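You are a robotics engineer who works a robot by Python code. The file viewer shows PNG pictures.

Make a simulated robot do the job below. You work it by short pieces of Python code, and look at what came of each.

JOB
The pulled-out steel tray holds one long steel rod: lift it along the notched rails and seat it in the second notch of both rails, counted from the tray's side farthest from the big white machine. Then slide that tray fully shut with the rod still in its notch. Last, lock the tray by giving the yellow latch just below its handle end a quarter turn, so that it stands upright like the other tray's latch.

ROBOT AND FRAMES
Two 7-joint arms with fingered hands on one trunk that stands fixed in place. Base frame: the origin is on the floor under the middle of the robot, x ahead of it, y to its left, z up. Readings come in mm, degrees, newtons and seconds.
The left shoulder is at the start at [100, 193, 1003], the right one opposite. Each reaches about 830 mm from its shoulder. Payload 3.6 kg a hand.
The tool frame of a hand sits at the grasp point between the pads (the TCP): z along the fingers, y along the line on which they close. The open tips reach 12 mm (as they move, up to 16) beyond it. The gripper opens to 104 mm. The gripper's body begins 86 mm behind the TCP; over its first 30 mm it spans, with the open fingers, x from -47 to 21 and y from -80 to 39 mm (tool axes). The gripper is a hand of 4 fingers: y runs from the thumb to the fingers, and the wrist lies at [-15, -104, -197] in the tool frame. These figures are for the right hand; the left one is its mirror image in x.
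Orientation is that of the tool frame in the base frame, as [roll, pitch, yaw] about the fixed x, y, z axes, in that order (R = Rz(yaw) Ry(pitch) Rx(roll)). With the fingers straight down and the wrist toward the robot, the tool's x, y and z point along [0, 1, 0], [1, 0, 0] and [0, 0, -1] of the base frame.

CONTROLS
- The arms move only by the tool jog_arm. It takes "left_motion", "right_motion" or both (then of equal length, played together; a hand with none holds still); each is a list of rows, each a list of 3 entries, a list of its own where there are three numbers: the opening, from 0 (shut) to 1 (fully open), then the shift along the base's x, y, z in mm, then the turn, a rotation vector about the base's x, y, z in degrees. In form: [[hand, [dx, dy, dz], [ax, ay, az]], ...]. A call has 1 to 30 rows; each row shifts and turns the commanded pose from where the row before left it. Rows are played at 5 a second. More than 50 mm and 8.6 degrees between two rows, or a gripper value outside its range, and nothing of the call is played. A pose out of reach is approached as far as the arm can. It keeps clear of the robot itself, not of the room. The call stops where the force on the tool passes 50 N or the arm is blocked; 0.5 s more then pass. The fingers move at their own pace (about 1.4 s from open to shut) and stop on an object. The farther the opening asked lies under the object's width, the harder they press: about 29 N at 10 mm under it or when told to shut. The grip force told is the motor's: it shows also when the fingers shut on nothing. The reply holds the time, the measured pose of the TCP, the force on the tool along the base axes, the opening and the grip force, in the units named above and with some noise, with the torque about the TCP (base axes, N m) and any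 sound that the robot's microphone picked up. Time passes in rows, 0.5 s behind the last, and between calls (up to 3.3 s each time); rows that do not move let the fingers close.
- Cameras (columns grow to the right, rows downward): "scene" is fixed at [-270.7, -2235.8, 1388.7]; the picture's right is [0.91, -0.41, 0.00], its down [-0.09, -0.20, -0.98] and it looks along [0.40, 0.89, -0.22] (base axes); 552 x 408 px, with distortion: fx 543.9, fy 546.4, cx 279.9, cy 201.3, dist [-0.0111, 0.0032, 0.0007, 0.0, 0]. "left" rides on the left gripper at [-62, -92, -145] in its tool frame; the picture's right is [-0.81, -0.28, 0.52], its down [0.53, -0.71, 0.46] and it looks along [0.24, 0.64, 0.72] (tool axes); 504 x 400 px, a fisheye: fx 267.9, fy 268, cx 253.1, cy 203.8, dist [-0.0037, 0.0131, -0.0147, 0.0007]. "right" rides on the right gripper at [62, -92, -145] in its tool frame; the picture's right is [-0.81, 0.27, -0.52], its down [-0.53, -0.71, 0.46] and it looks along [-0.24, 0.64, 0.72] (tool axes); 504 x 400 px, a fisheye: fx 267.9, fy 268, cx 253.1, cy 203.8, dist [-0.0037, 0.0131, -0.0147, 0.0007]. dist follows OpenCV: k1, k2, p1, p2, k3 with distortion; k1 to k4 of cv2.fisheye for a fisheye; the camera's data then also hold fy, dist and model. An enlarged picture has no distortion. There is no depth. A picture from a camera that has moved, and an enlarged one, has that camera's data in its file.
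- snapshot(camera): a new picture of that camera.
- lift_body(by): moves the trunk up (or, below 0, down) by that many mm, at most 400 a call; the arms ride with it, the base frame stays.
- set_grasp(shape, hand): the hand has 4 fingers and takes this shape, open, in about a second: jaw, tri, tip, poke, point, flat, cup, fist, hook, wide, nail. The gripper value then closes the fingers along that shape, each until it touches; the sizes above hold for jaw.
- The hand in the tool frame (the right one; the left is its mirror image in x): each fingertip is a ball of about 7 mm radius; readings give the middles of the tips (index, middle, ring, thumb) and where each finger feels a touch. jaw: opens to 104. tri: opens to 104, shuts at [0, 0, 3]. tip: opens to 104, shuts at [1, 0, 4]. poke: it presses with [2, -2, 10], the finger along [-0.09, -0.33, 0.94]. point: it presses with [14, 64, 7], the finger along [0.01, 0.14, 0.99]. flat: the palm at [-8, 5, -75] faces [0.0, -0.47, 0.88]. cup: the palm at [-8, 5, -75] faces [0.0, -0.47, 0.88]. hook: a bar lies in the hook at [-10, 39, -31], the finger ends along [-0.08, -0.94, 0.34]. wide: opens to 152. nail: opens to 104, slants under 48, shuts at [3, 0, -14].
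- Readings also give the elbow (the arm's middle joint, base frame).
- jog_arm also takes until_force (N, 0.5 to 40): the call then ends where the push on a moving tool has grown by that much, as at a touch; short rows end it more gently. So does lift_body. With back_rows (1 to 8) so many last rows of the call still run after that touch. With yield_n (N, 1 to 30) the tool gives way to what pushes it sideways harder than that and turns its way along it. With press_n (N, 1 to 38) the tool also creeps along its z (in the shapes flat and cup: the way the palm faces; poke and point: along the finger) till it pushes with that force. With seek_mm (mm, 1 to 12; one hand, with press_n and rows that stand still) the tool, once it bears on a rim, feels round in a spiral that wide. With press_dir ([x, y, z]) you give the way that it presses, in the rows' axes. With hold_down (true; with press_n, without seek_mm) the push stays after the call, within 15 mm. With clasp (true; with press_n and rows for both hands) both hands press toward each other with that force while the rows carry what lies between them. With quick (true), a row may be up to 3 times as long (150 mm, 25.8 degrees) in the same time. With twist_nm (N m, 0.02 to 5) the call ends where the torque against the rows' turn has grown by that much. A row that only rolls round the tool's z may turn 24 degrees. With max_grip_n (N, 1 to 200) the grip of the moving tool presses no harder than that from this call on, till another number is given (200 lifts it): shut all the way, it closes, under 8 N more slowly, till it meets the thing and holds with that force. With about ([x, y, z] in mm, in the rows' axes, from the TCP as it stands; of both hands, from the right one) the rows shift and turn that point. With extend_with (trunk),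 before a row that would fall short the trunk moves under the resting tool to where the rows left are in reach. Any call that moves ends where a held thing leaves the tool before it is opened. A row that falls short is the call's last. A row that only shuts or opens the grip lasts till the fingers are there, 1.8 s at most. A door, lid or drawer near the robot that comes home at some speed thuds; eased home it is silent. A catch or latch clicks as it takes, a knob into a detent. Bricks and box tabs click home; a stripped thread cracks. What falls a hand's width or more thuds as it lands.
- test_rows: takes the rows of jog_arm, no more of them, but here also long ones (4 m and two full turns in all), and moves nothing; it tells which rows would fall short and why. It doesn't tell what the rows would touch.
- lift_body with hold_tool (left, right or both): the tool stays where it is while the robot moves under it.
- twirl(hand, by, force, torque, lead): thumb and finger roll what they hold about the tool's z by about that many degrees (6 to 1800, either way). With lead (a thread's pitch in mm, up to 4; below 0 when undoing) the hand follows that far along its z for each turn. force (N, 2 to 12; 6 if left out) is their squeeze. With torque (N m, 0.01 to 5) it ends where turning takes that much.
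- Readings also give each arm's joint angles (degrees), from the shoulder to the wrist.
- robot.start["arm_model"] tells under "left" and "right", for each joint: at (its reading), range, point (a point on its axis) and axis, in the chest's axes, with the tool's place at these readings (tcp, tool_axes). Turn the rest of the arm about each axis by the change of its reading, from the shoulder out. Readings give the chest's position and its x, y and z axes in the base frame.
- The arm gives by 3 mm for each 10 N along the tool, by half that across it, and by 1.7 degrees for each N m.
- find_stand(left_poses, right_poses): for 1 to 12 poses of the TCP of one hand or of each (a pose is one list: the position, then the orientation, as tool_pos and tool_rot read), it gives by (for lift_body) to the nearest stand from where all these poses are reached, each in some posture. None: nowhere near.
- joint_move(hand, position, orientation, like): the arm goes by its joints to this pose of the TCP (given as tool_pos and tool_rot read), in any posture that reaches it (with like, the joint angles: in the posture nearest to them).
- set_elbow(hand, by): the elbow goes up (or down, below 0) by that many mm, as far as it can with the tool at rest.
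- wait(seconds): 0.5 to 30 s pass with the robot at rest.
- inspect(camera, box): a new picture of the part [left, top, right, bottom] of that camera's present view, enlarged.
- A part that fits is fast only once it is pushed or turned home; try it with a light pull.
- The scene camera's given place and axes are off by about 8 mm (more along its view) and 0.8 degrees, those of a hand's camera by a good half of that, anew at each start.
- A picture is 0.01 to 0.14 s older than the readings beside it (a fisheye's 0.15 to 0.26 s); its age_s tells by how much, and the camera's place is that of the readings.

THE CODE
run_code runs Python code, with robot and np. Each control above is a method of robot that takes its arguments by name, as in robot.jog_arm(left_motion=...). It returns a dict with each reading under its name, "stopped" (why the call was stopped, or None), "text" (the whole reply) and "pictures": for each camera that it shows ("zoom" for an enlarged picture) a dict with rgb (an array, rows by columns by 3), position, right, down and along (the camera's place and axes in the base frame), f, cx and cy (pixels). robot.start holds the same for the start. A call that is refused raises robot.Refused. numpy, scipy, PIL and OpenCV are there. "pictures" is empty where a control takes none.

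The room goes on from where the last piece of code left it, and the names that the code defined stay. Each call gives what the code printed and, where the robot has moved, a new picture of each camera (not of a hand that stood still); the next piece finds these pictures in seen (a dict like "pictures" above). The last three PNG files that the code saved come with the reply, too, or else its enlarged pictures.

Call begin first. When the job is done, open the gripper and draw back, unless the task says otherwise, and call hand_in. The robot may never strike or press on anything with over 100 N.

Request:
begin()

```text
The code runs in /workdir/runs/start0.
time: 0.0
left_tool_pos: [540.0, -45.8, 1014.0]
left_tool_rot: [-180.0, 0.1, 90.1]
left_ft_force: [0.2, 0.2, -0.1]
left_wrist_torque: [0.01, 0.02, -0.03]
left_grip_width: 103.7
left_gripper_force: 0.0
left_shape: jaw
left_fingertips: [[-6.2, 59.1, 2.8], [11.3, 59.6, 3.9], [27.9, 59.5, 0.0], [0.4, -59.1, 2.4]]
left_joint angles: [134.4, 8.0, -58.2, 93.7, 58.4, -115.2, 69.8]
left_elbow: [409.7, 211.6, 1057.2]
right_tool_pos: [311.3, -377.9, 1041.7]
right_tool_rot: [-180.0, 0.0, 89.9]
right_ft_force: [-0.5, 0.1, -0.7]
right_wrist_torque: [0.01, -0.02, 0.01]
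right_grip_width: 103.5
right_gripper_force: 0.1
right_shape: jaw
right_fingertips: [[6.1, 58.3, 2.8], [-11.0, 59.0, 4.2], [-27.8, 59.7, -0.1], [-0.3, -58.9, 2.6]]
right_joint angles: [16.1, 83.2, 87.5, 125.6, 104.6, -115.2, 32.1]
right_elbow: [99.4, -509.1, 996.5]
trunk travel left (down, up): [-231.0, 305.0]
chest position: [84.6, 1.6, 1016.2]
chest axes: [[0.7906, -0.0002, -0.6123], [0.0002, 1.0, 0.0], [0.6123, -0.0001, 0.7906]]
at 0 s; pictures: scene, right, left
```

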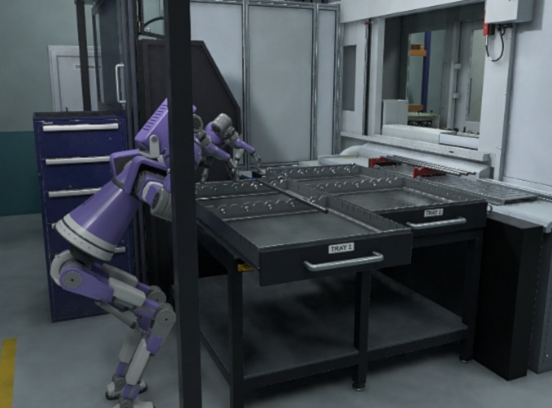

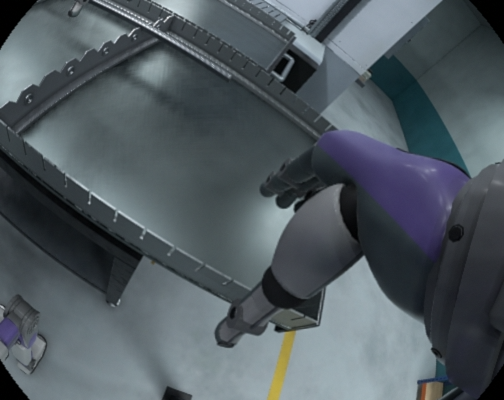

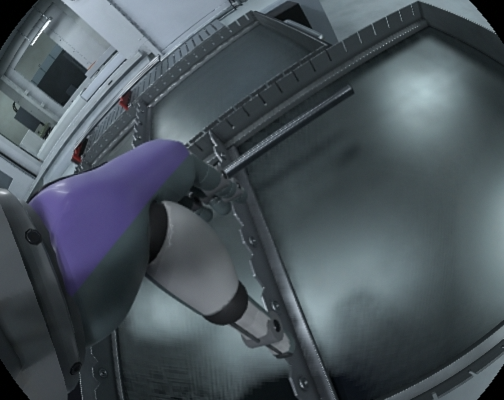

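```python
print(robot.start.keys())
for k,v in robot.start['pictures'].items():
    print(k,{a:b for a,b in v.items() if a!='rgb'})
print(robot.start['arm_model'])
r=robot.inspect(camera='scene',box=[180,140,420,300])
r=robot.inspect(camera='scene',box=[200,220,320,310])
r=robot.inspect(camera='scene',box=[380,180,500,270])
```

```text
dict_keys(['stopped', 'text', 'time', 'left_tool_pos', 'left_tool_rot', 'left_ft_force', 'left_wrist_torque', 'left_grip_width', 'left_gripper_force', 'left_shape', 'left_fingertips', 'left_joint angles', 'left_elbow', 'right_tool_pos', 'right_tool_rot', 'right_ft_force', 'right_wrist_torque', 'right_grip_width', 'right_gripper_force', 'right_shape', 'right_fingertips', 'right_joint angles', 'right_elbow', 'trunk travel left (down, up)', 'chest position', 'chest axes', 'pictures', 'arm_model'])
scene {'position': array([ -270.7, -2235.8,  1388.7]), 'right': array([ 0.9106, -0.4134,  0.    ]), 'down': array([-0.0915, -0.2016, -0.9752]), 'along': array([ 0.4031,  0.888 , -0.2214]), 'f': 543.9, 'cx': 279.9, 'cy': 201.3, 'fy': 546.4, 'dist': array([-0.0111,  0.0032,  0.0007,  0.    ,  0.    ]), 'model': 'radial', 'age_s': 0.108}
right {'position': array([ 221.1, -314.6, 1185.8]), 'right': array([ 0.2747, -0.8104,  0.5175]), 'down': array([-0.7132, -0.5327, -0.4556]), 'along': array([ 0.6448, -0.244 , -0.7243]), 'f': 267.9, 'cx': 253.1, 'cy': 203.8, 'fy': 268.0, 'dist': array([-0.0037,  0.0131, -0.0147,  0.0007]), 'model': 'fisheye', 'age_s': 0.157}
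left {'position': array([ 449.6, -107.3, 1158.4]), 'right': array([-0.2758, -0.8101, -0.5174]), 'down': array([-0.7128,  0.5334, -0.4554]), 'along': array([ 0.6449,  0.2432, -0.7246]), 'f': 267.9, 'cx': 253.1, 'cy': 203.8, 'fy': 268.0, 'dist': array([-0.0037,  0.0131, -0.0147,  0.0007]), 'model': 'fisheye', 'age_s': 0.205}
{'left': {'at': [134.35, 8.04, -58.24, 93.7, 58.37, -115.17, 69.76], 'range': [[-66.0, 170.0], [-23.0, 147.0], [-147.0, 147.0], [2.0, 144.0], [-164.0, 164.0], [-115.0, 115.0], [-172.0, 172.0]], 'point': [[20.0, 124.6, 0.0], [20.0, 192.6, 0.0], [86.3, 205.7, 64.8], [232.7, 211.7, 229.4], [222.5, 135.9, 288.5], [158.2, -30.4, 369.5], [211.3, -30.4, 355.1]], 'axis': [[0.0, -1.0, 0.0], [-0.6991, 0.0, 0.7151], [-0.708, -0.1398, -0.6922], [0.647, -0.5212, -0.5565], [0.3281, 0.8492, -0.4138], [-0.2467, -0.3458, -0.9053], [-0.9648, 0.0001, 0.2629]], 'slides': [False, False, False, False, False, False, False], 'tcp': [361.6, -45.4, 277.6], 'tool_axes': [[0.0001, 1.0, 0.0002], [0.7906, -0.0002, 0.6123], [0.6123, 0.0001, -0.7906]]}, 'right': {'at': [16.09, 83.2, 87.51, 125.58, 104.61, -115.17, 32.13], 'range': [[-66.0, 170.0], [-23.0, 147.0], [-147.0, 147.0], [2.0, 144.0], [-164.0, 164.0], [-115.0, 115.0], [-172.0, 172.0]], 'point': [[20.0, -124.6, 0.0], [20.0, -192.6, 0.0], [23.1, -285.6, -10.7], [23.5, -505.9, -7.4], [1.0, -487.1, 84.8], [-39.8, -392.8, 251.5], [13.2, -392.8, 237.0]], 'axis': [[0.0, -1.0, 0.0], [-0.9608, 0.0, -0.2772], [0.0328, -0.993, -0.1138], [-0.9719, -0.0052, -0.2354], [-0.2087, 0.4814, 0.8513], [0.1396, -0.8469, 0.5132], [0.9648, -0.0002, -0.2628]], 'slides': [False, False, False, False, False, False, False], 'tcp': [163.5, -377.8, 159.5], 'tool_axes': [[0.0002, 1.0, 0.0], [0.7906, -0.0002, 0.6124], [0.6124, -0.0001, -0.7906]]}}
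at 0 s; pictures: 002_zoom.png, 003_zoom.png, 004_zoom.png
```

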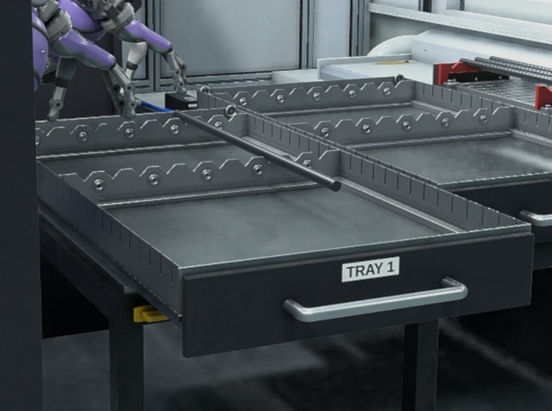

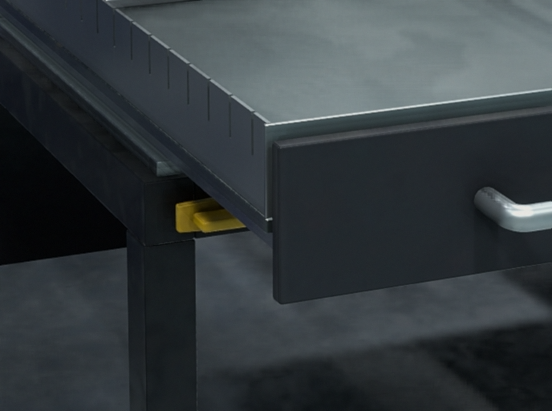

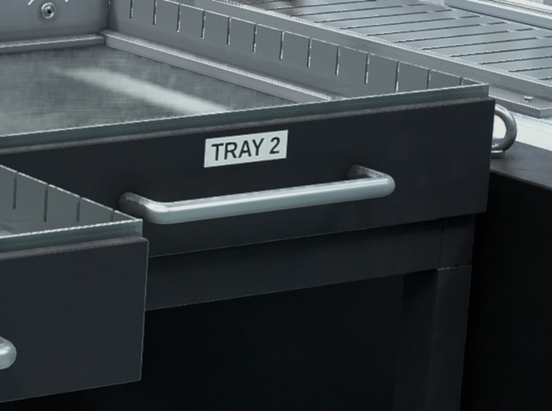

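```python
import cv2, numpy as np
from PIL import Image
from scipy.spatial.transform import Rotation as Rot
np.set_printoptions(precision=1,suppress=True,linewidth=150)
def K_(c): return np.array([[c['f'],0,c['cx']],[0,c.get('fy',c['f']),c['cy']],[0,0,1.]])
def Rc(c): return np.array([c['right'],c['down'],c['along']],float)
def ray(c,u,v):
    p=np.array([[[u,v]]],float); m=c.get('model')
    if m=='fisheye': n=cv2.fisheye.undistortPoints(p,K_(c),np.array(c['dist'],float).reshape(4,1))[0,0]
    elif m=='radial': n=cv2.undistortPoints(p,K_(c),np.array(c['dist'],float))[0,0]
    else: n=np.array([(u-c['cx'])/c['f'],(v-c['cy'])/c.get('fy',c['f'])])
    d=Rc(c).T@np.array([n[0],n[1],1.]); return np.array(c['position'],float),d/np.linalg.norm(d)
def proj(c,P):
    P=np.atleast_2d(np.array(P,float)); q=(P-c['position'])@Rc(c).T; m=c.get('model')
    if m=='fisheye':
        r=np.hypot(q[:,0],q[:,1]); th=np.arctan2(r,q[:,2]); k=c['dist']
        td=th*(1+k[0]*th**2+k[1]*th**4+k[2]*th**6+k[3]*th**8)
        return np.c_[c['cx']+c['f']*td*q[:,0]/r,c['cy']+c['fy']*td*q[:,1]/r]
    if m=='radial':
        return cv2.projectPoints(q,np.zeros(3),np.zeros(3),K_(c),np.array(c['dist'],float))[0][:,0]
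    return np.c_[c['cx']+c['f']*q[:,0]/q[:,2],c['cy']+c.get('fy',c['f'])*q[:,1]/q[:,2]]
def hit(c,u,v,ax,val):
    o,d=ray(c,u,v); return o+d*(val-o[ax])/d[ax]
def tri(*obs):
    A=np.zeros((3,3));b=np.zeros(3);rs=[ray(*o) for o in obs]
    for o,d in rs:
        M=np.eye(3)-np.outer(d,d);A+=M;b+=M@o
    P=np.linalg.solve(A,b)
    return P,[round(float(np.linalg.norm(np.cross(P-o,d))),1) for o,d in rs]
def save(c,name,s=2,box=None):
    im=Image.fromarray(c['rgb'])
    if box: im=im.crop(box)
    im.resize((int(im.width*s),int(im.height*s)),Image.LANCZOS).save(name)
S0=robot.start['pictures']
zl=robot.inspect(camera='left',box=[170,40,400,220])['pictures']['zoom']
zr=robot.inspect(camera='right',box=[90,0,320,180])['pictures']['zoom']
zs=robot.inspect(camera='scene',box=[230,160,350,240])['pictures']['zoom']
print({a:b for a,b in zl.items() if a!='rgb'},zl['rgb'].shape)
```

```text
{'position': array([ 449.6, -107.3, 1158.4]), 'right': array([-0.3, -0.8, -0.5]), 'down': array([-0.7,  0.5, -0.5]), 'along': array([ 0.6,  0.2, -0.7]), 'f': 462.9, 'cx': 171.3, 'cy': 421.5, 'age_s': 0.205} (504, 504, 3)
at 0 s; pictures: 005_zoom.png, 006_zoom.png, 007_zoom.png
```

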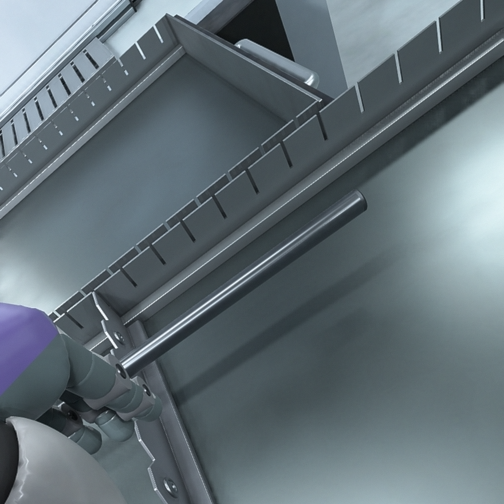

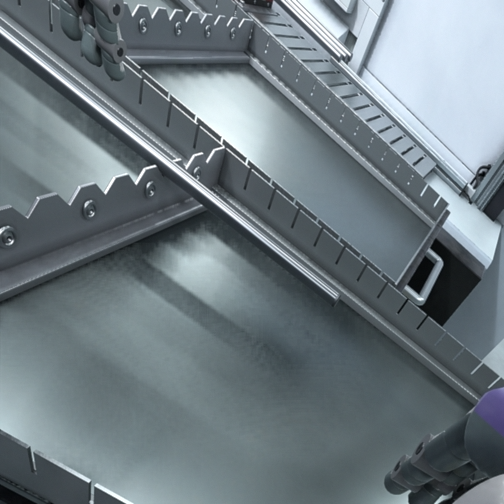

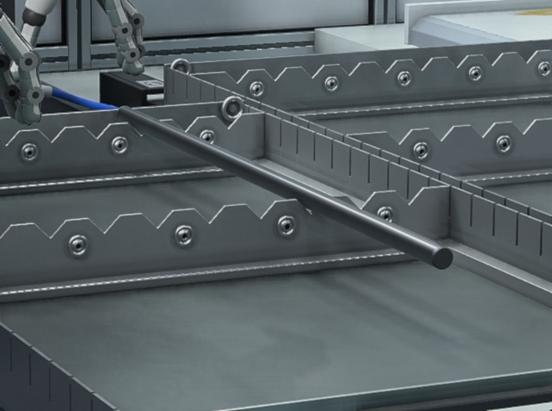

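```python
print('rod end',tri((zl,362,201),(zr,338,299),(zs,443,258)))
print(tri((zl,362,201),(zr,338,299)))
print('rail/wall top',tri((zl,95,293),(zr,222,146),(zs,449,186)))
print(tri((zl,95,293),(zr,222,146)))
save(S0['left'],'a.png',2.5);save(S0['right'],'b.png',2.5);save(S0['scene'],'c.png',2.5)
```

```text
rod end (array([ 844.5, -257.9,  835.7]), [5.7, 9.2, 5.0])
(array([ 818.4, -253.8,  855.7]), [2.2, 2.2])
rail/wall top (array([1022.1,   44.5,  828.6]), [4.4, 7.5, 4.8])
(array([975.1,  28. , 854.9]), [0.0, 0.0])
at 0 s; pictures: a.png, b.png, c.png
```

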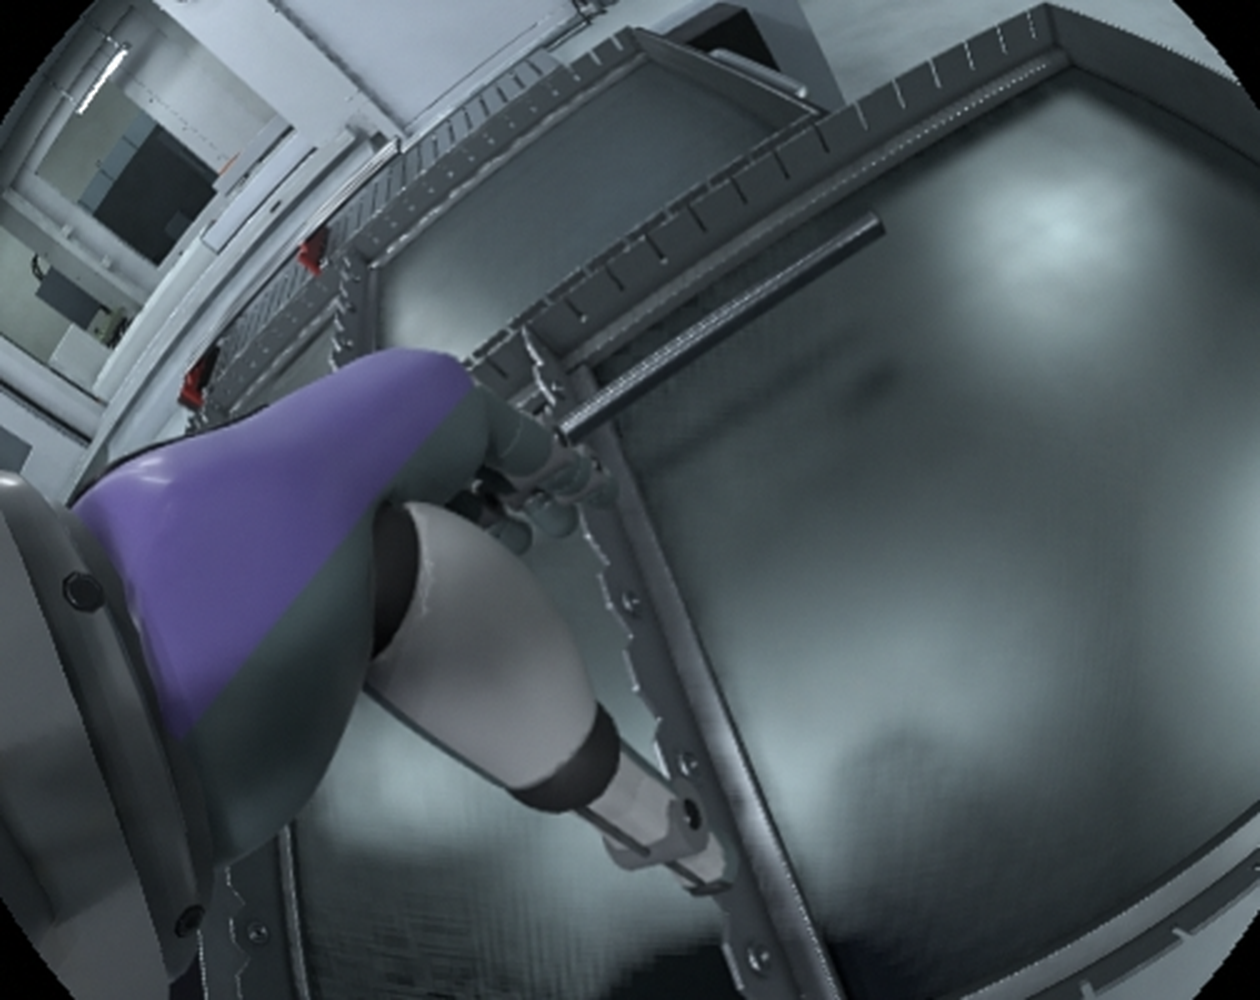

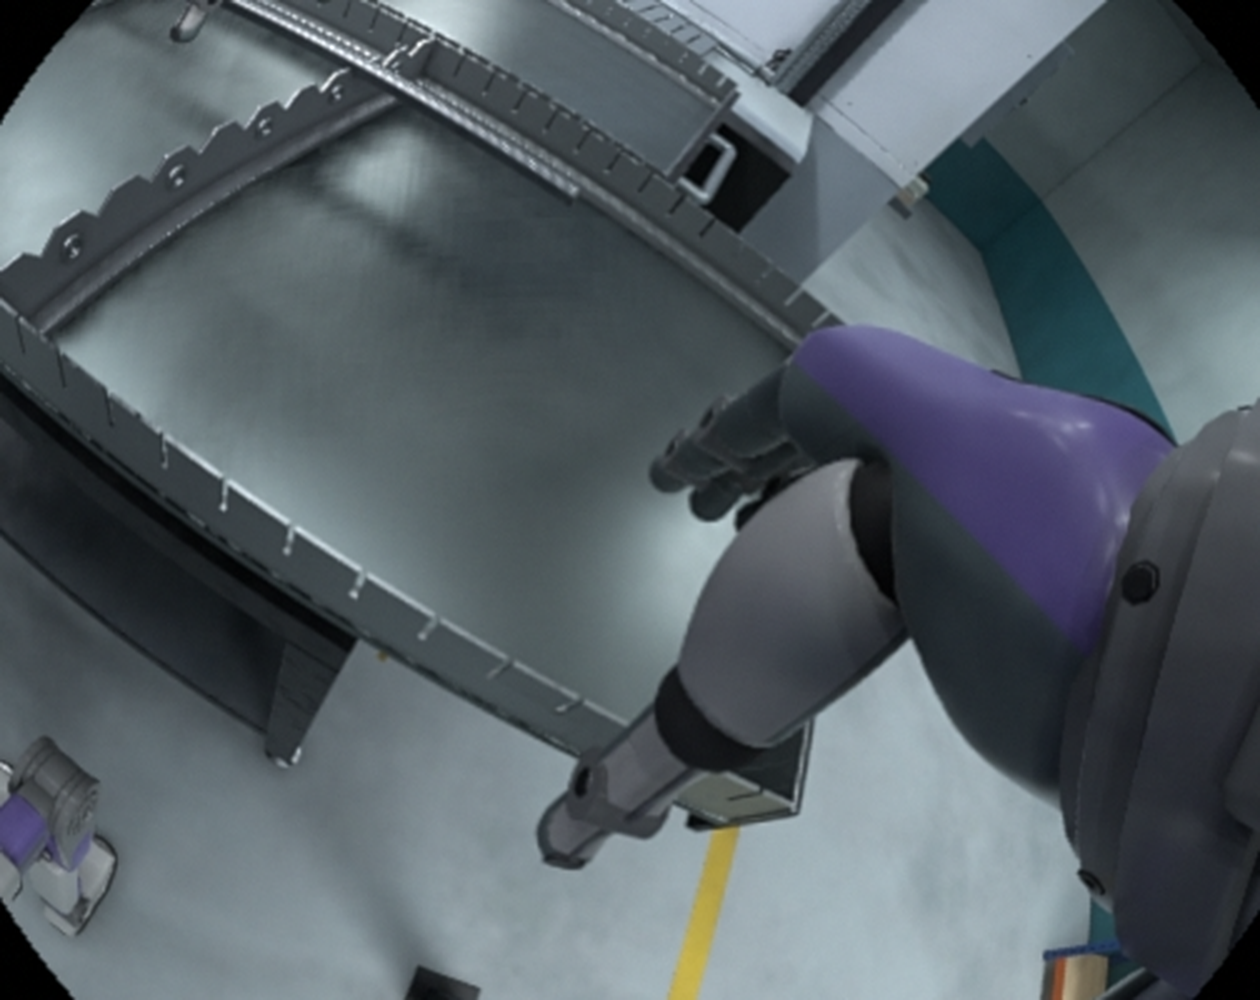

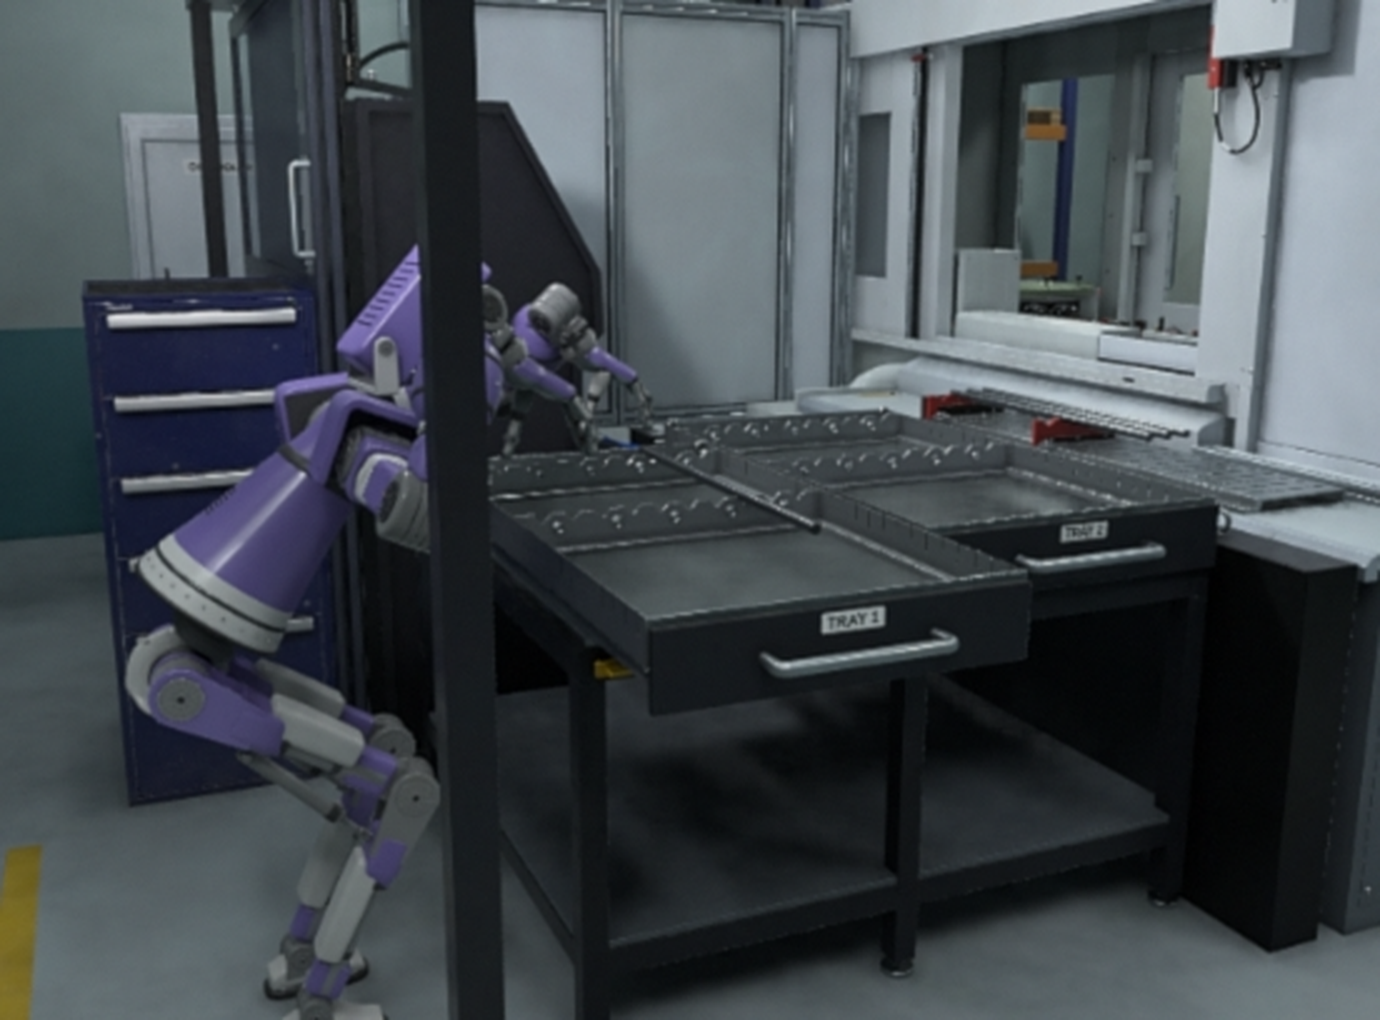

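```python
from PIL import ImageDraw
def ortho(c,ax,val,r1,r2,s=1.0,name='o.png',grid=50):
    # plane ax=val. for ax=2: up=+x, left=+y ; r1=(xmin,xmax) r2=(ymin,ymax). ax=1: right=+x, up=+z (r1=z,r2=x). ax=0: left=+y, up=+z (r1=z,r2=y)
    a=np.arange(r1[1],r1[0],-1/s)
    b=np.arange(r2[1],r2[0],-1/s) if ax!=1 else np.arange(r2[0],r2[1],1/s)
    B,A=np.meshgrid(b,a);V=np.full(A.shape,float(val))
    P={2:np.stack([A,B,V],-1),1:np.stack([B,V,A],-1),0:np.stack([V,B,A],-1)}[ax].reshape(-1,3)
    if c.get('model')=='radial':
        q=(P-c['position'])@Rc(c).T; n=q[:,:2]/q[:,2:]; r2_=(n**2).sum(1,keepdims=True); n=n*(1+c['dist'][0]*r2_+c['dist'][1]*r2_**2)
        uv=n*[c['f'],c['fy']]+[c['cx'],c['cy']]
    else: uv=proj(c,P)
    uv=uv.reshape(A.shape+(2,)).astype(np.float32)
    im=cv2.remap(np.ascontiguousarray(c['rgb']),uv[...,0],uv[...,1],cv2.INTER_CUBIC)
    im=Image.fromarray(im);d=ImageDraw.Draw(im,'RGBA')
    if grid:
        for g in np.arange(np.ceil(r1[0]/grid)*grid,r1[1],grid):
            y=(r1[1]-g)*s;d.line([(0,y),(im.width,y)],fill=(255,255,0,60));d.text((2,y),str(int(g)),fill=(255,255,0,255))
        for g in np.arange(np.ceil(r2[0]/grid)*grid,r2[1],grid):
            x=(r2[1]-g)*s if ax!=1 else (g-r2[0])*s;d.line([(x,0),(x,im.height)],fill=(255,255,0,60));d.text((x+2,2),str(int(g)),fill=(255,255,0,255))
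    if name: im.save(name)
    return im
ST={}
def upd(r):
    for k in r:
        if k not in('pictures','text','arm_model'): ST[k]=r[k]
    return r
upd(robot.start)
def Rm(rpy): return Rot.from_euler('xyz',rpy,degrees=True)
def pose(h): return np.array(ST[h+'_tool_pos'],float),Rm(ST[h+'_tool_rot'])
G={'left':1.0,'right':1.0}
def rows_to(h,p=None,R=None,g=None,step=40,astep=7,n=None):
    p0,R0=pose(h)
    dp=np.zeros(3) if p is None else np.array(p,float)-p0
    rv=np.zeros(3) if R is None else (R*R0.inv()).as_rotvec(degrees=True)
    if g is None:g=G[h]
    if n is None:n=int(max(1,np.ceil(np.linalg.norm(dp)/step),np.ceil(np.linalg.norm(rv)/astep)))
    return [[g,(dp/n).tolist(),(rv/n).tolist()] for _ in range(n)]
def show(r,h):
    print(h,'stop:',r['stopped'],'pos',r[h+'_tool_pos'],'rot',r[h+'_tool_rot'],'F',r[h+'_ft_force'],'T',r[h+'_wrist_torque'],'w',r[h+'_grip_width'],'gf',r[h+'_gripper_force'],'elb',r[h+'_elbow'],'q',r[h+'_joint angles'])
def jog(h,rows,full=False,**k):
    r=upd(robot.jog_arm(**{h+'_motion':rows},**k));G[h]=rows[-1][0]
    if full:print(r['text'])
    else:
        show(r,h)
        for l in r['text'].split('\n'):
            if any(w in l.lower() for w in('sound','touch','short','heard')):print('  ',l)
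    return r
def go(h,p=None,R=None,g=None,step=40,astep=7,n=None,**k):
    return jog(h,rows_to(h,p,R,g,step,astep,n),**k)
def test(h,p=None,R=None,**k):
    r=robot.test_rows(**{h+'_motion':rows_to(h,p,R,**k)});print(r['text']);return r
print('post',hit(S0['right'],178,395,2,0))
ortho(S0['right'],2,850,(200,1100),(-750,450),0.8,'a.png')
test('left',[540,250,1060])
r=go('left',[540,250,1060],full=True)
L1=robot.snapshot(camera='left')['pictures']['left']
ortho(L1,2,850,(200,1100),(-350,850),0.8,'b.png')
```

```text
post [ 138.4 -707.8    0. ]
every row is in reach
left fingertips at the last pose, as now bent (base frame): [[598.0, 245.0, 1057.0], [599.0, 262.0, 1056.0], [600.0, 279.0, 1060.0], [481.0, 251.0, 1058.0]]
time: 2.1
left_tool_pos: [542.9, 251.2, 1060.1]
left_tool_rot: [-179.9, 0.2, 90.0]
left_ft_force: [-0.2, 0.2, -0.1]
left_wrist_torque: [-0.02, -0.02, -0.01]
left_grip_width: 103.7
left_gripper_force: 0.0
left_shape: jaw
left_fingertips: [[-6.2, 59.1, 2.8], [11.3, 59.6, 3.9], [27.9, 59.5, 0.0], [0.4, -59.1, 2.4]]
left_joint angles: [145.0, 55.7, -64.5, 101.1, 81.0, -100.9, 42.1]
left_elbow: [284.5, 436.5, 1076.9]
right_tool_pos: [311.6, -378.1, 1041.3]
right_tool_rot: [-180.0, 0.0, 89.9]
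right_ft_force: [0.5, -0.1, 0.9]
right_wrist_torque: [-0.01, 0.03, 0.0]
right_grip_width: 103.5
right_gripper_force: 0.1
right_shape: jaw
right_fingertips: [[6.1, 58.3, 2.8], [-11.0, 59.0, 4.2], [-27.8, 59.7, -0.1], [-0.3, -58.9, 2.6]]
right_joint angles: [18.8, 82.7, 84.5, 126.0, 104.2, -115.3, 32.1]
right_elbow: [99.4, -509.1, 996.5]
left joints allow a turn about the tool's z of: [100.0, -50.0]
trunk travel left (down, up): [-231.0, 305.0]
chest position: [83.9, -1.3, 1018.4]
chest axes: [[0.792, 0.0002, -0.6105], [0.0, 1.0, 0.0002], [0.6105, -0.0002, 0.792]]
at 2 s; pictures: scene, left, a.png, b.png
```

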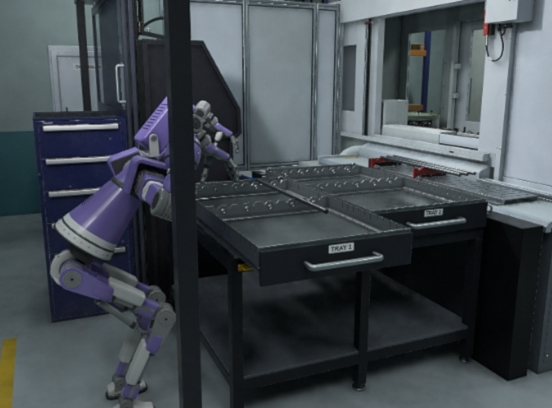

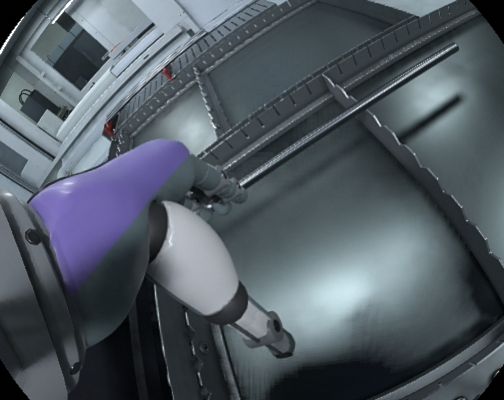

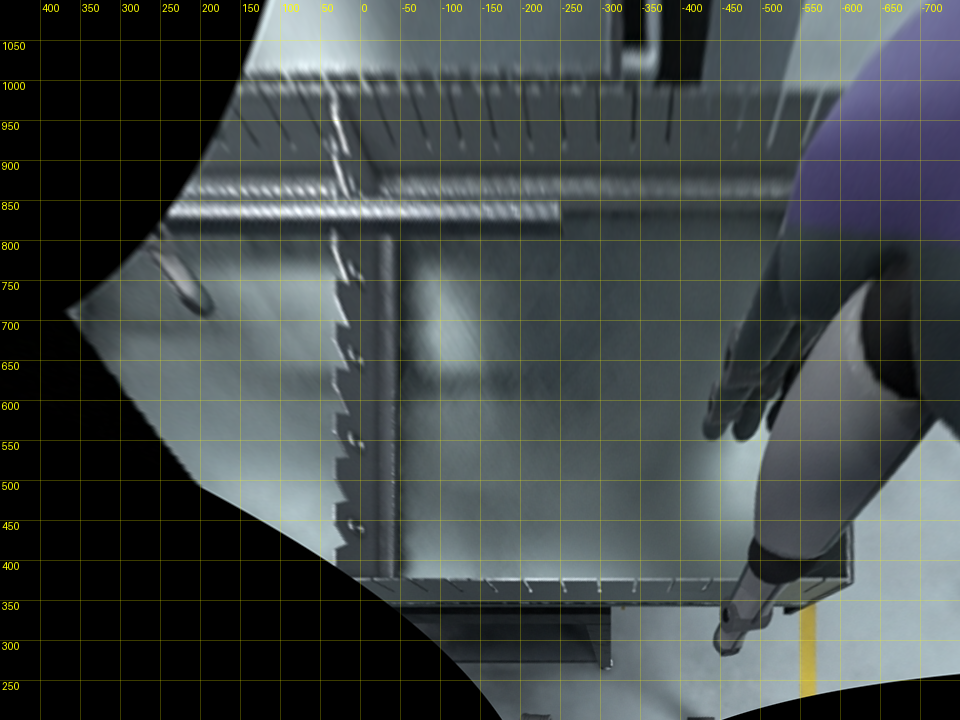

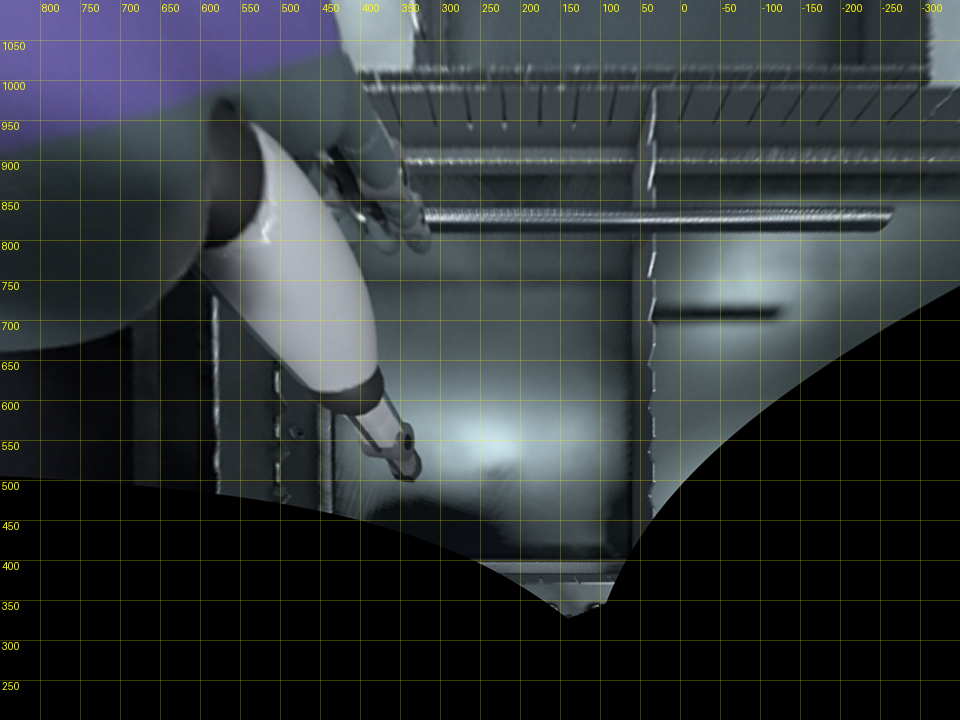

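```python
R=Rm([180,0,90+55])
test('left',[560,420,1060],R)
r=go('left',[560,420,1060],R)
L2=robot.snapshot(camera='left')['pictures']['left']
ortho(L2,2,850,(200,1100),(-150,1050),0.8,'b.png')
save(L2,'a.png',2)
```

```text
every row is in reach
left fingertips at the last pose, as now bent (base frame): [[595.0, 463.0, 1057.0], [582.0, 474.0, 1056.0], [569.0, 485.0, 1060.0], [523.0, 371.0, 1058.0]]
left stop: None pos [557.5, 420.7, 1058.3] rot [179.9, -0.1, 144.9] F [-1.1, -0.1, -0.2] T [-0.03, -0.01, -0.02] w 103.7 gf 0.1 elb [272.3, 438.4, 1085.0] q [151.1, 57.7, -75.1, 84.4, 59.0, -115.7, 64.6]
at 4 s; pictures: scene, left, b.png, a.png
```

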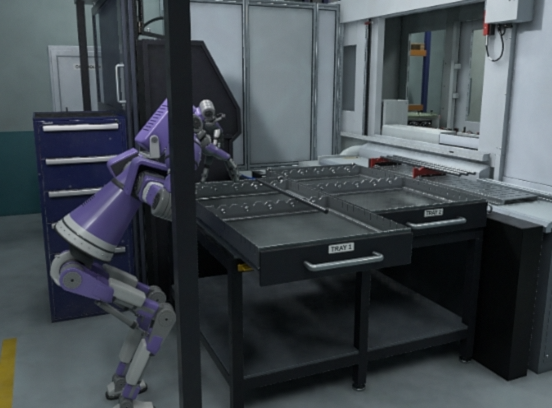

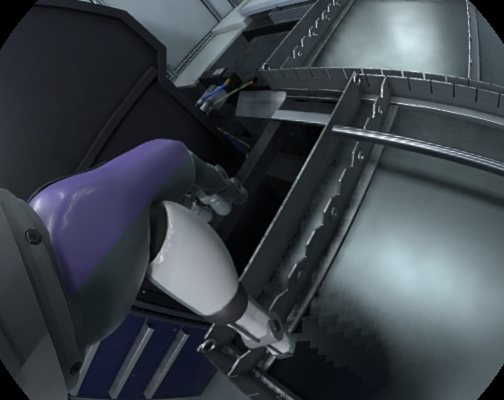

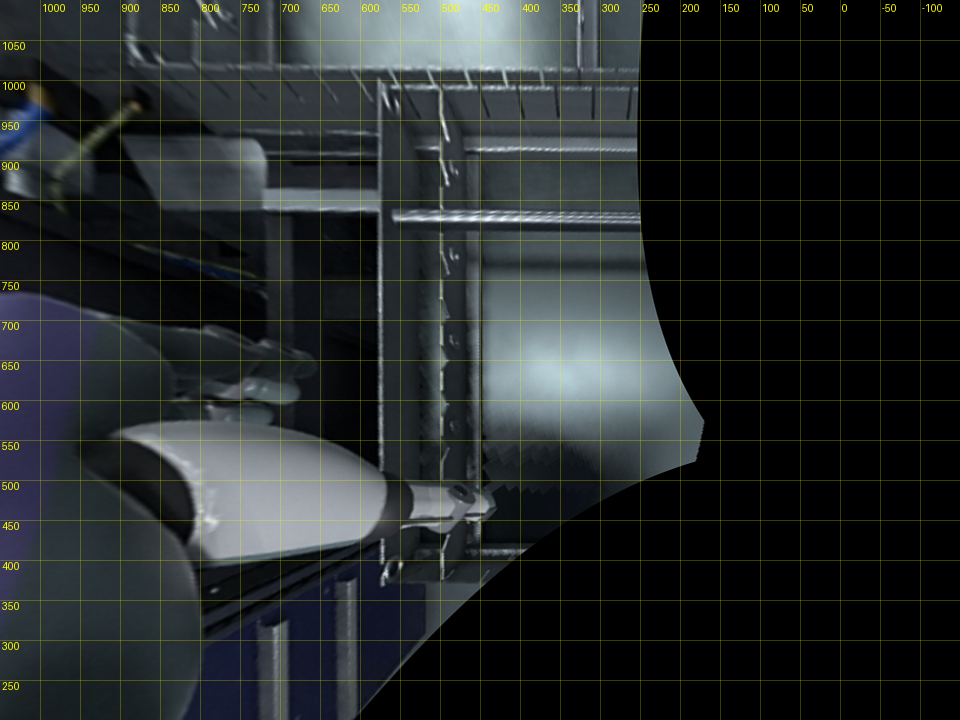

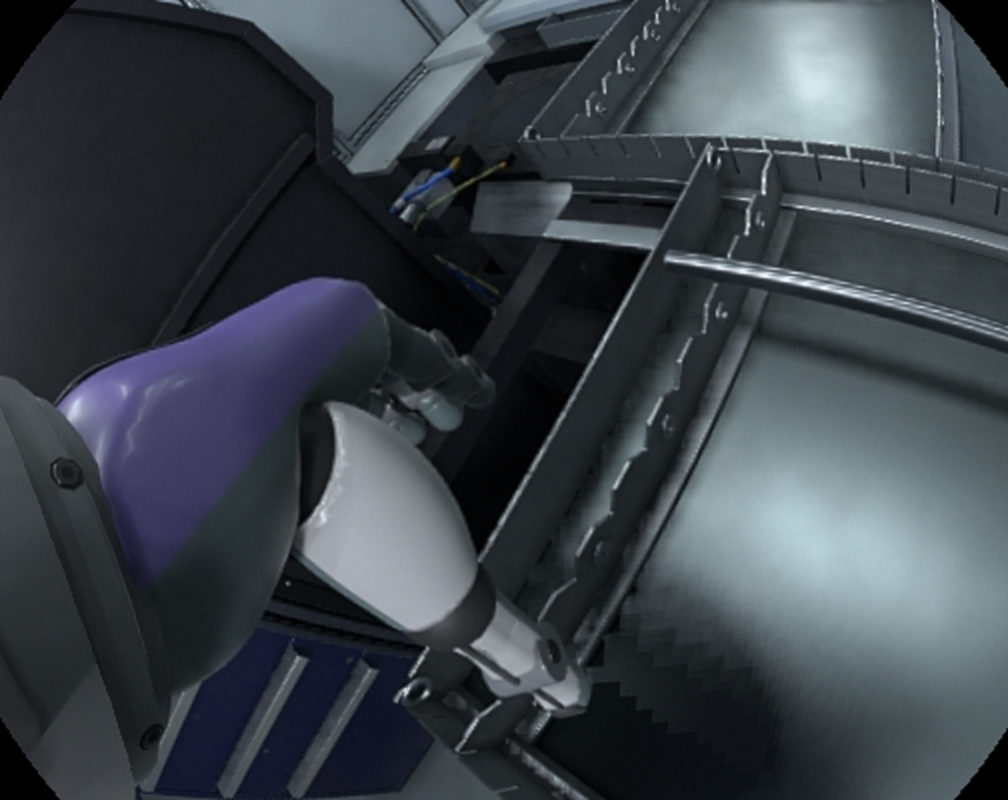

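```python
R0=robot.snapshot(camera='right')['pictures']['right']
a=ortho(R0,1,33,(760,900),(330,1030),1.8,None)
b=ortho(L2,1,500,(760,900),(330,1030),1.8,None)
c=ortho(S0['left'],1,33,(760,900),(330,1030),1.8,None)
d=ortho(L1,1,33,(760,900),(330,1030),1.8,None)
def stack(ims,name):
    W=max(i.width for i in ims);H=sum(i.height for i in ims);o=Image.new('RGB',(W,H));y=0
    for i in ims:o.paste(i,(0,y));y+=i.height
    o.save(name)
stack([a,b,c,d],'a.png')
z=robot.inspect(camera='scene',box=[190,170,340,240])['pictures']['zoom'];save(z,'b.png',2)
z=robot.inspect(camera='right',box=[0,0,190,150])['pictures']['zoom'];save(z,'c.png',2)
```

```text
at 4 s; pictures: a.png, b.png, c.png
```

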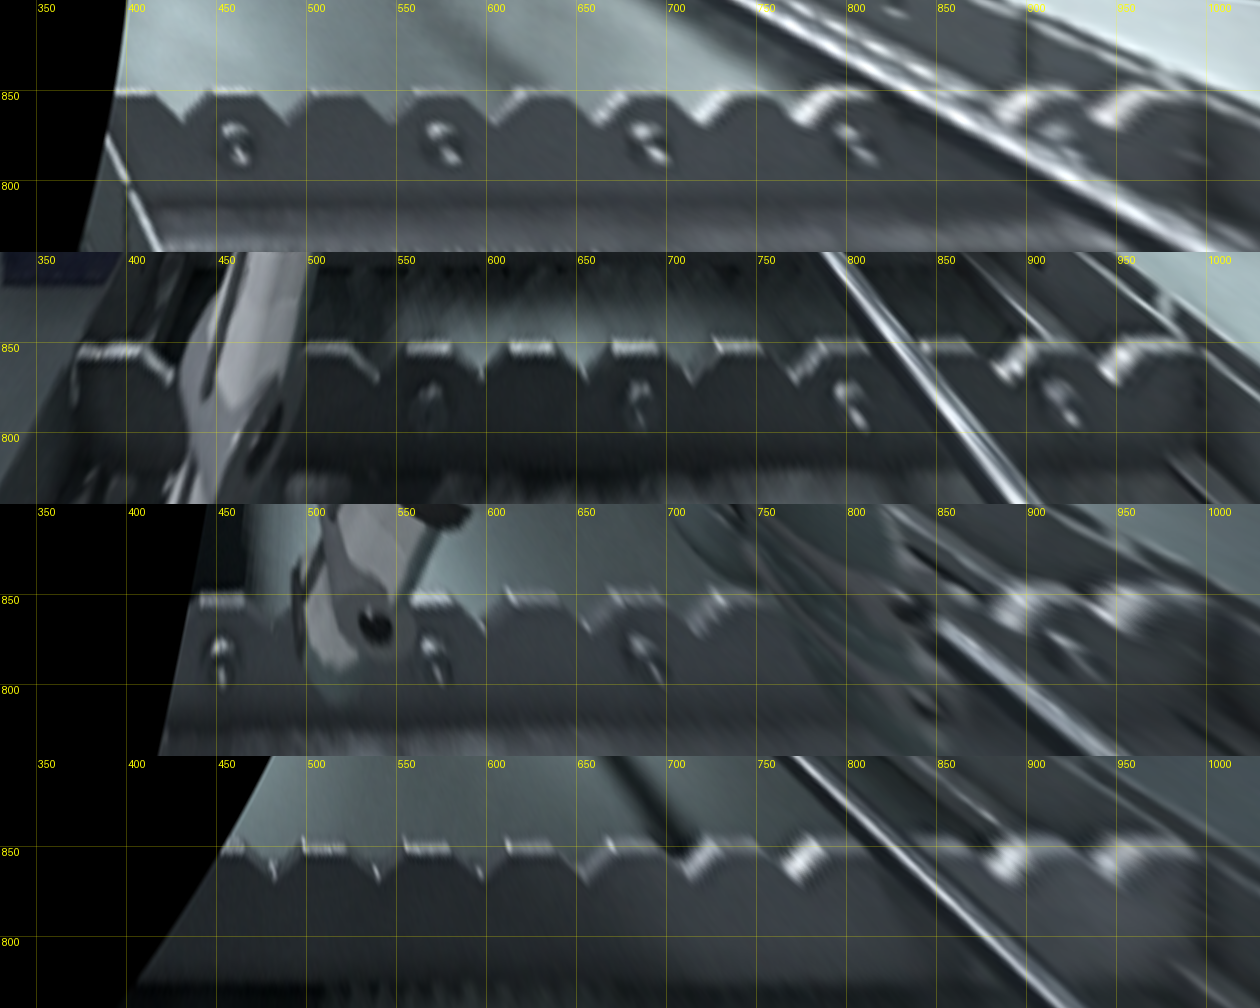

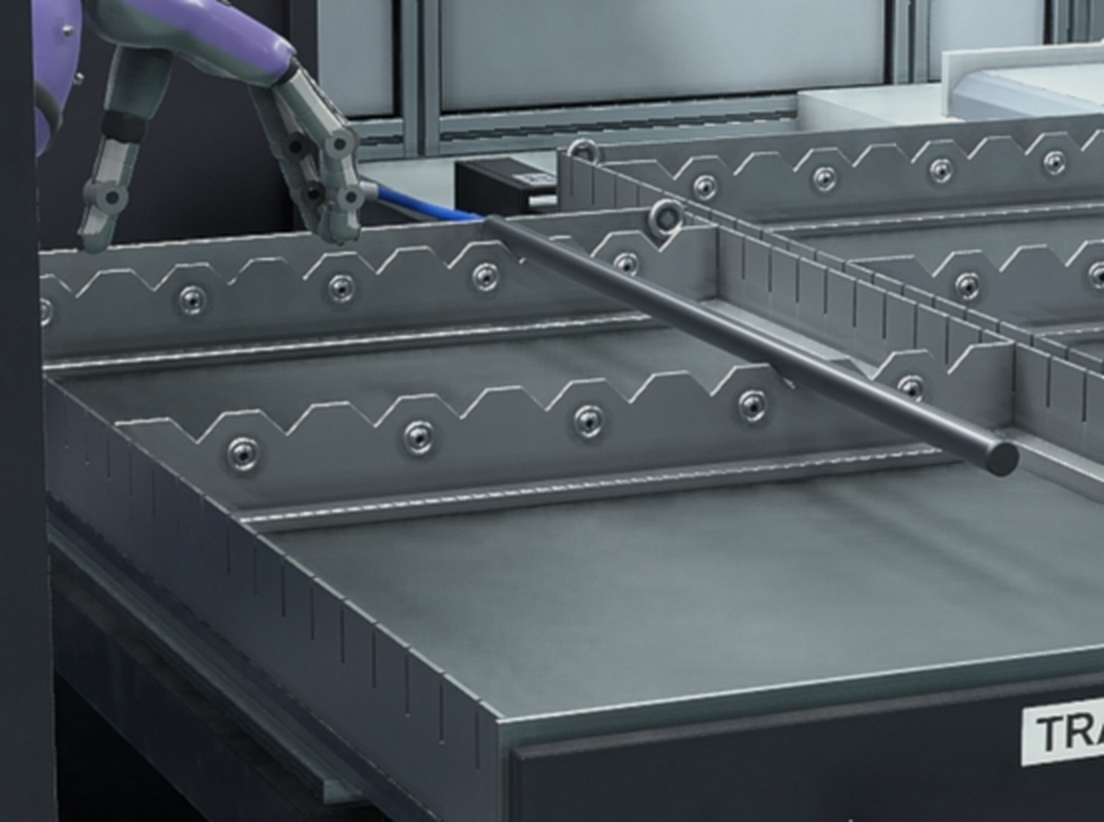

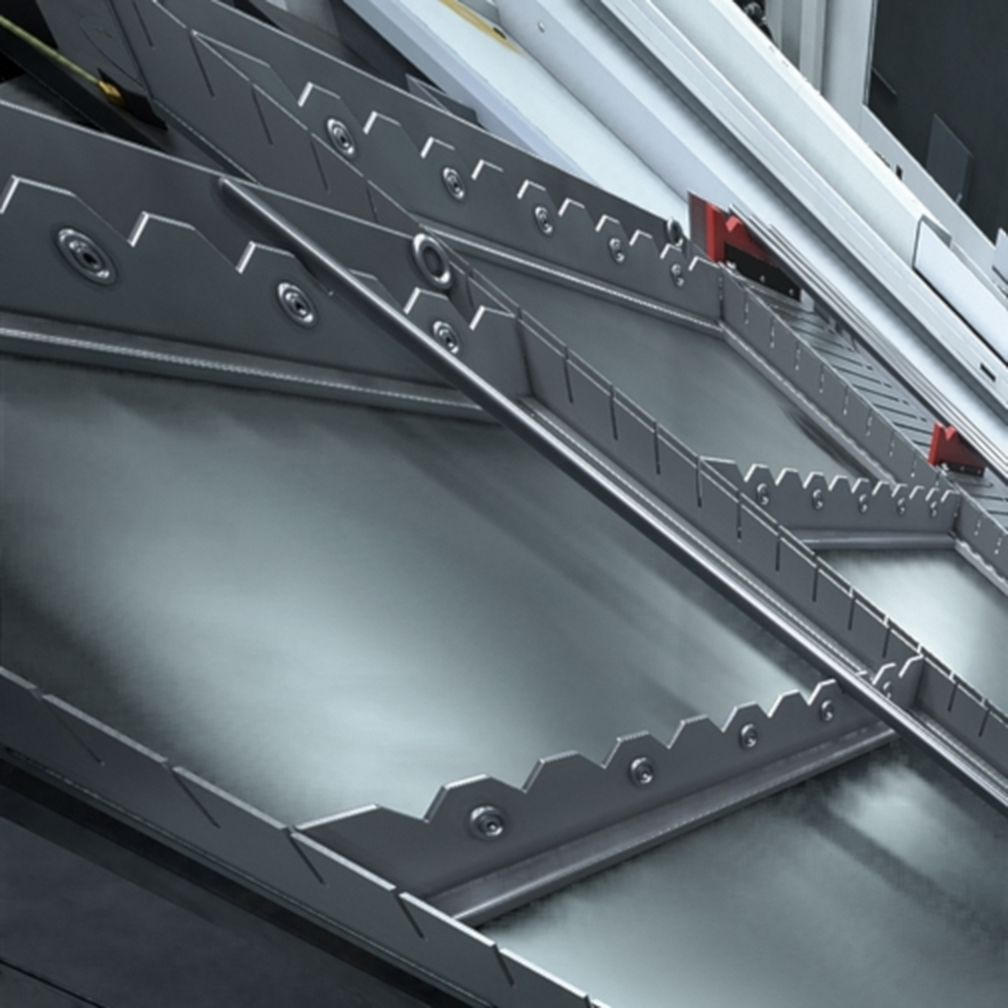

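```python
def Rt(tilt,yaw=0): return Rot.from_euler('z',yaw,degrees=True)*Rot.from_euler('y',-tilt,degrees=True)*Rm([180,0,90])
print(Rt(30).as_matrix())
for t in (0,15,30,40):
    print('tilt',t)
    test('left',[831,300,844],Rt(t),step=400,astep=90)
    test('right',[831,-120,844],Rt(t),step=400,astep=90)
    e=Rt(t).as_euler('xyz',degrees=True).tolist()
    print(robot.find_stand(left_poses=[[831,300,844]+e,[483,300,844]+e],right_poses=[[831,-120,844]+e,[483,-120,844]+e])['text'])
```

```text
[[ 0.   0.9  0.5]
 [ 1.  -0.   0. ]
 [ 0.   0.5 -0.9]]
tilt 0
left hand would fall short: row 1 (row 1: the arm is stretched; short by 52.0 mm and 8.0 degrees; no clear posture reaches the last pose from here; it does with the tool turned by [0.0, -30.0, 0.0] degrees about the base axes; with extend_with the robot looks for a place from which the rows are in reach)
left fingertips at the last pose, as now bent (base frame): [[889.0, 293.0, 843.0], [890.0, 310.0, 842.0], [891.0, 327.0, 846.0], [772.0, 299.0, 844.0]]
right hand would fall short: row 2 (row 2: joint 2 at its end (1 is at the shoulder); short by 127.0 mm and 0.0 degrees; no clear posture reaches the last pose from here; it does with the tool turned by [0.0, -30.0, 0.0] degrees about the base axes; with extend_with the robot looks for a place from which the rows are in reach)
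right fingertips at the last pose, as now bent (base frame): [[889.0, -114.0, 841.0], [890.0, -131.0, 840.0], [890.0, -148.0, 844.0], [772.0, -120.0, 842.0]]
by: None
tilt 15
every row is in reach
left fingertips at the last pose, as now bent (base frame): [[888.0, 293.0, 858.0], [889.0, 310.0, 857.0], [889.0, 327.0, 861.0], [774.0, 299.0, 828.0]]
right hand would fall short: row 2 (row 2: joint 2 at its end (1 is at the shoulder); short by 86.0 mm and 2.0 degrees; another posture of the arm reaches the last pose; with extend_with the robot looks for a place from which the rows are in reach)
right fingertips at the last pose, as now bent (base frame): [[888.0, -114.0, 856.0], [889.0, -131.0, 855.0], [888.0, -148.0, 859.0], [775.0, -120.0, 827.0]]
by: None
tilt 30
every row is in reach
left fingertips at the last pose, as now bent (base frame): [[882.0, 293.0, 872.0], [884.0, 310.0, 872.0], [883.0, 327.0, 876.0], [781.0, 299.0, 814.0]]
right hand would fall short: row 2 (row 2: joint 2 at its end (1 is at the shoulder); short by 54.0 mm and 2.0 degrees; another posture of the arm reaches the last pose; with extend_with the robot looks for a place from which the rows are in reach)
right fingertips at the last pose, as now bent (base frame): [[883.0, -114.0, 870.0], [884.0, -131.0, 870.0], [882.0, -148.0, 873.0], [781.0, -120.0, 813.0]]
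by: None
tilt 40
every row is in reach
left fingertips at the last pose, as now bent (base frame): [[877.0, 293.0, 881.0], [878.0, 310.0, 881.0], [877.0, 327.0, 884.0], [787.0, 299.0, 806.0]]
right hand would fall short: row 2 (row 2: joint 2 at its end (1 is at the shoulder); short by 37.0 mm and 3.0 degrees; another posture of the arm reaches the last pose; with extend_with the robot looks for a place from which the rows are in reach)
right fingertips at the last pose, as now bent (base frame): [[877.0, -114.0, 879.0], [879.0, -131.0, 879.0], [876.0, -148.0, 882.0], [787.0, -120.0, 804.0]]
by: None
at 4 s; pictures: scene
```

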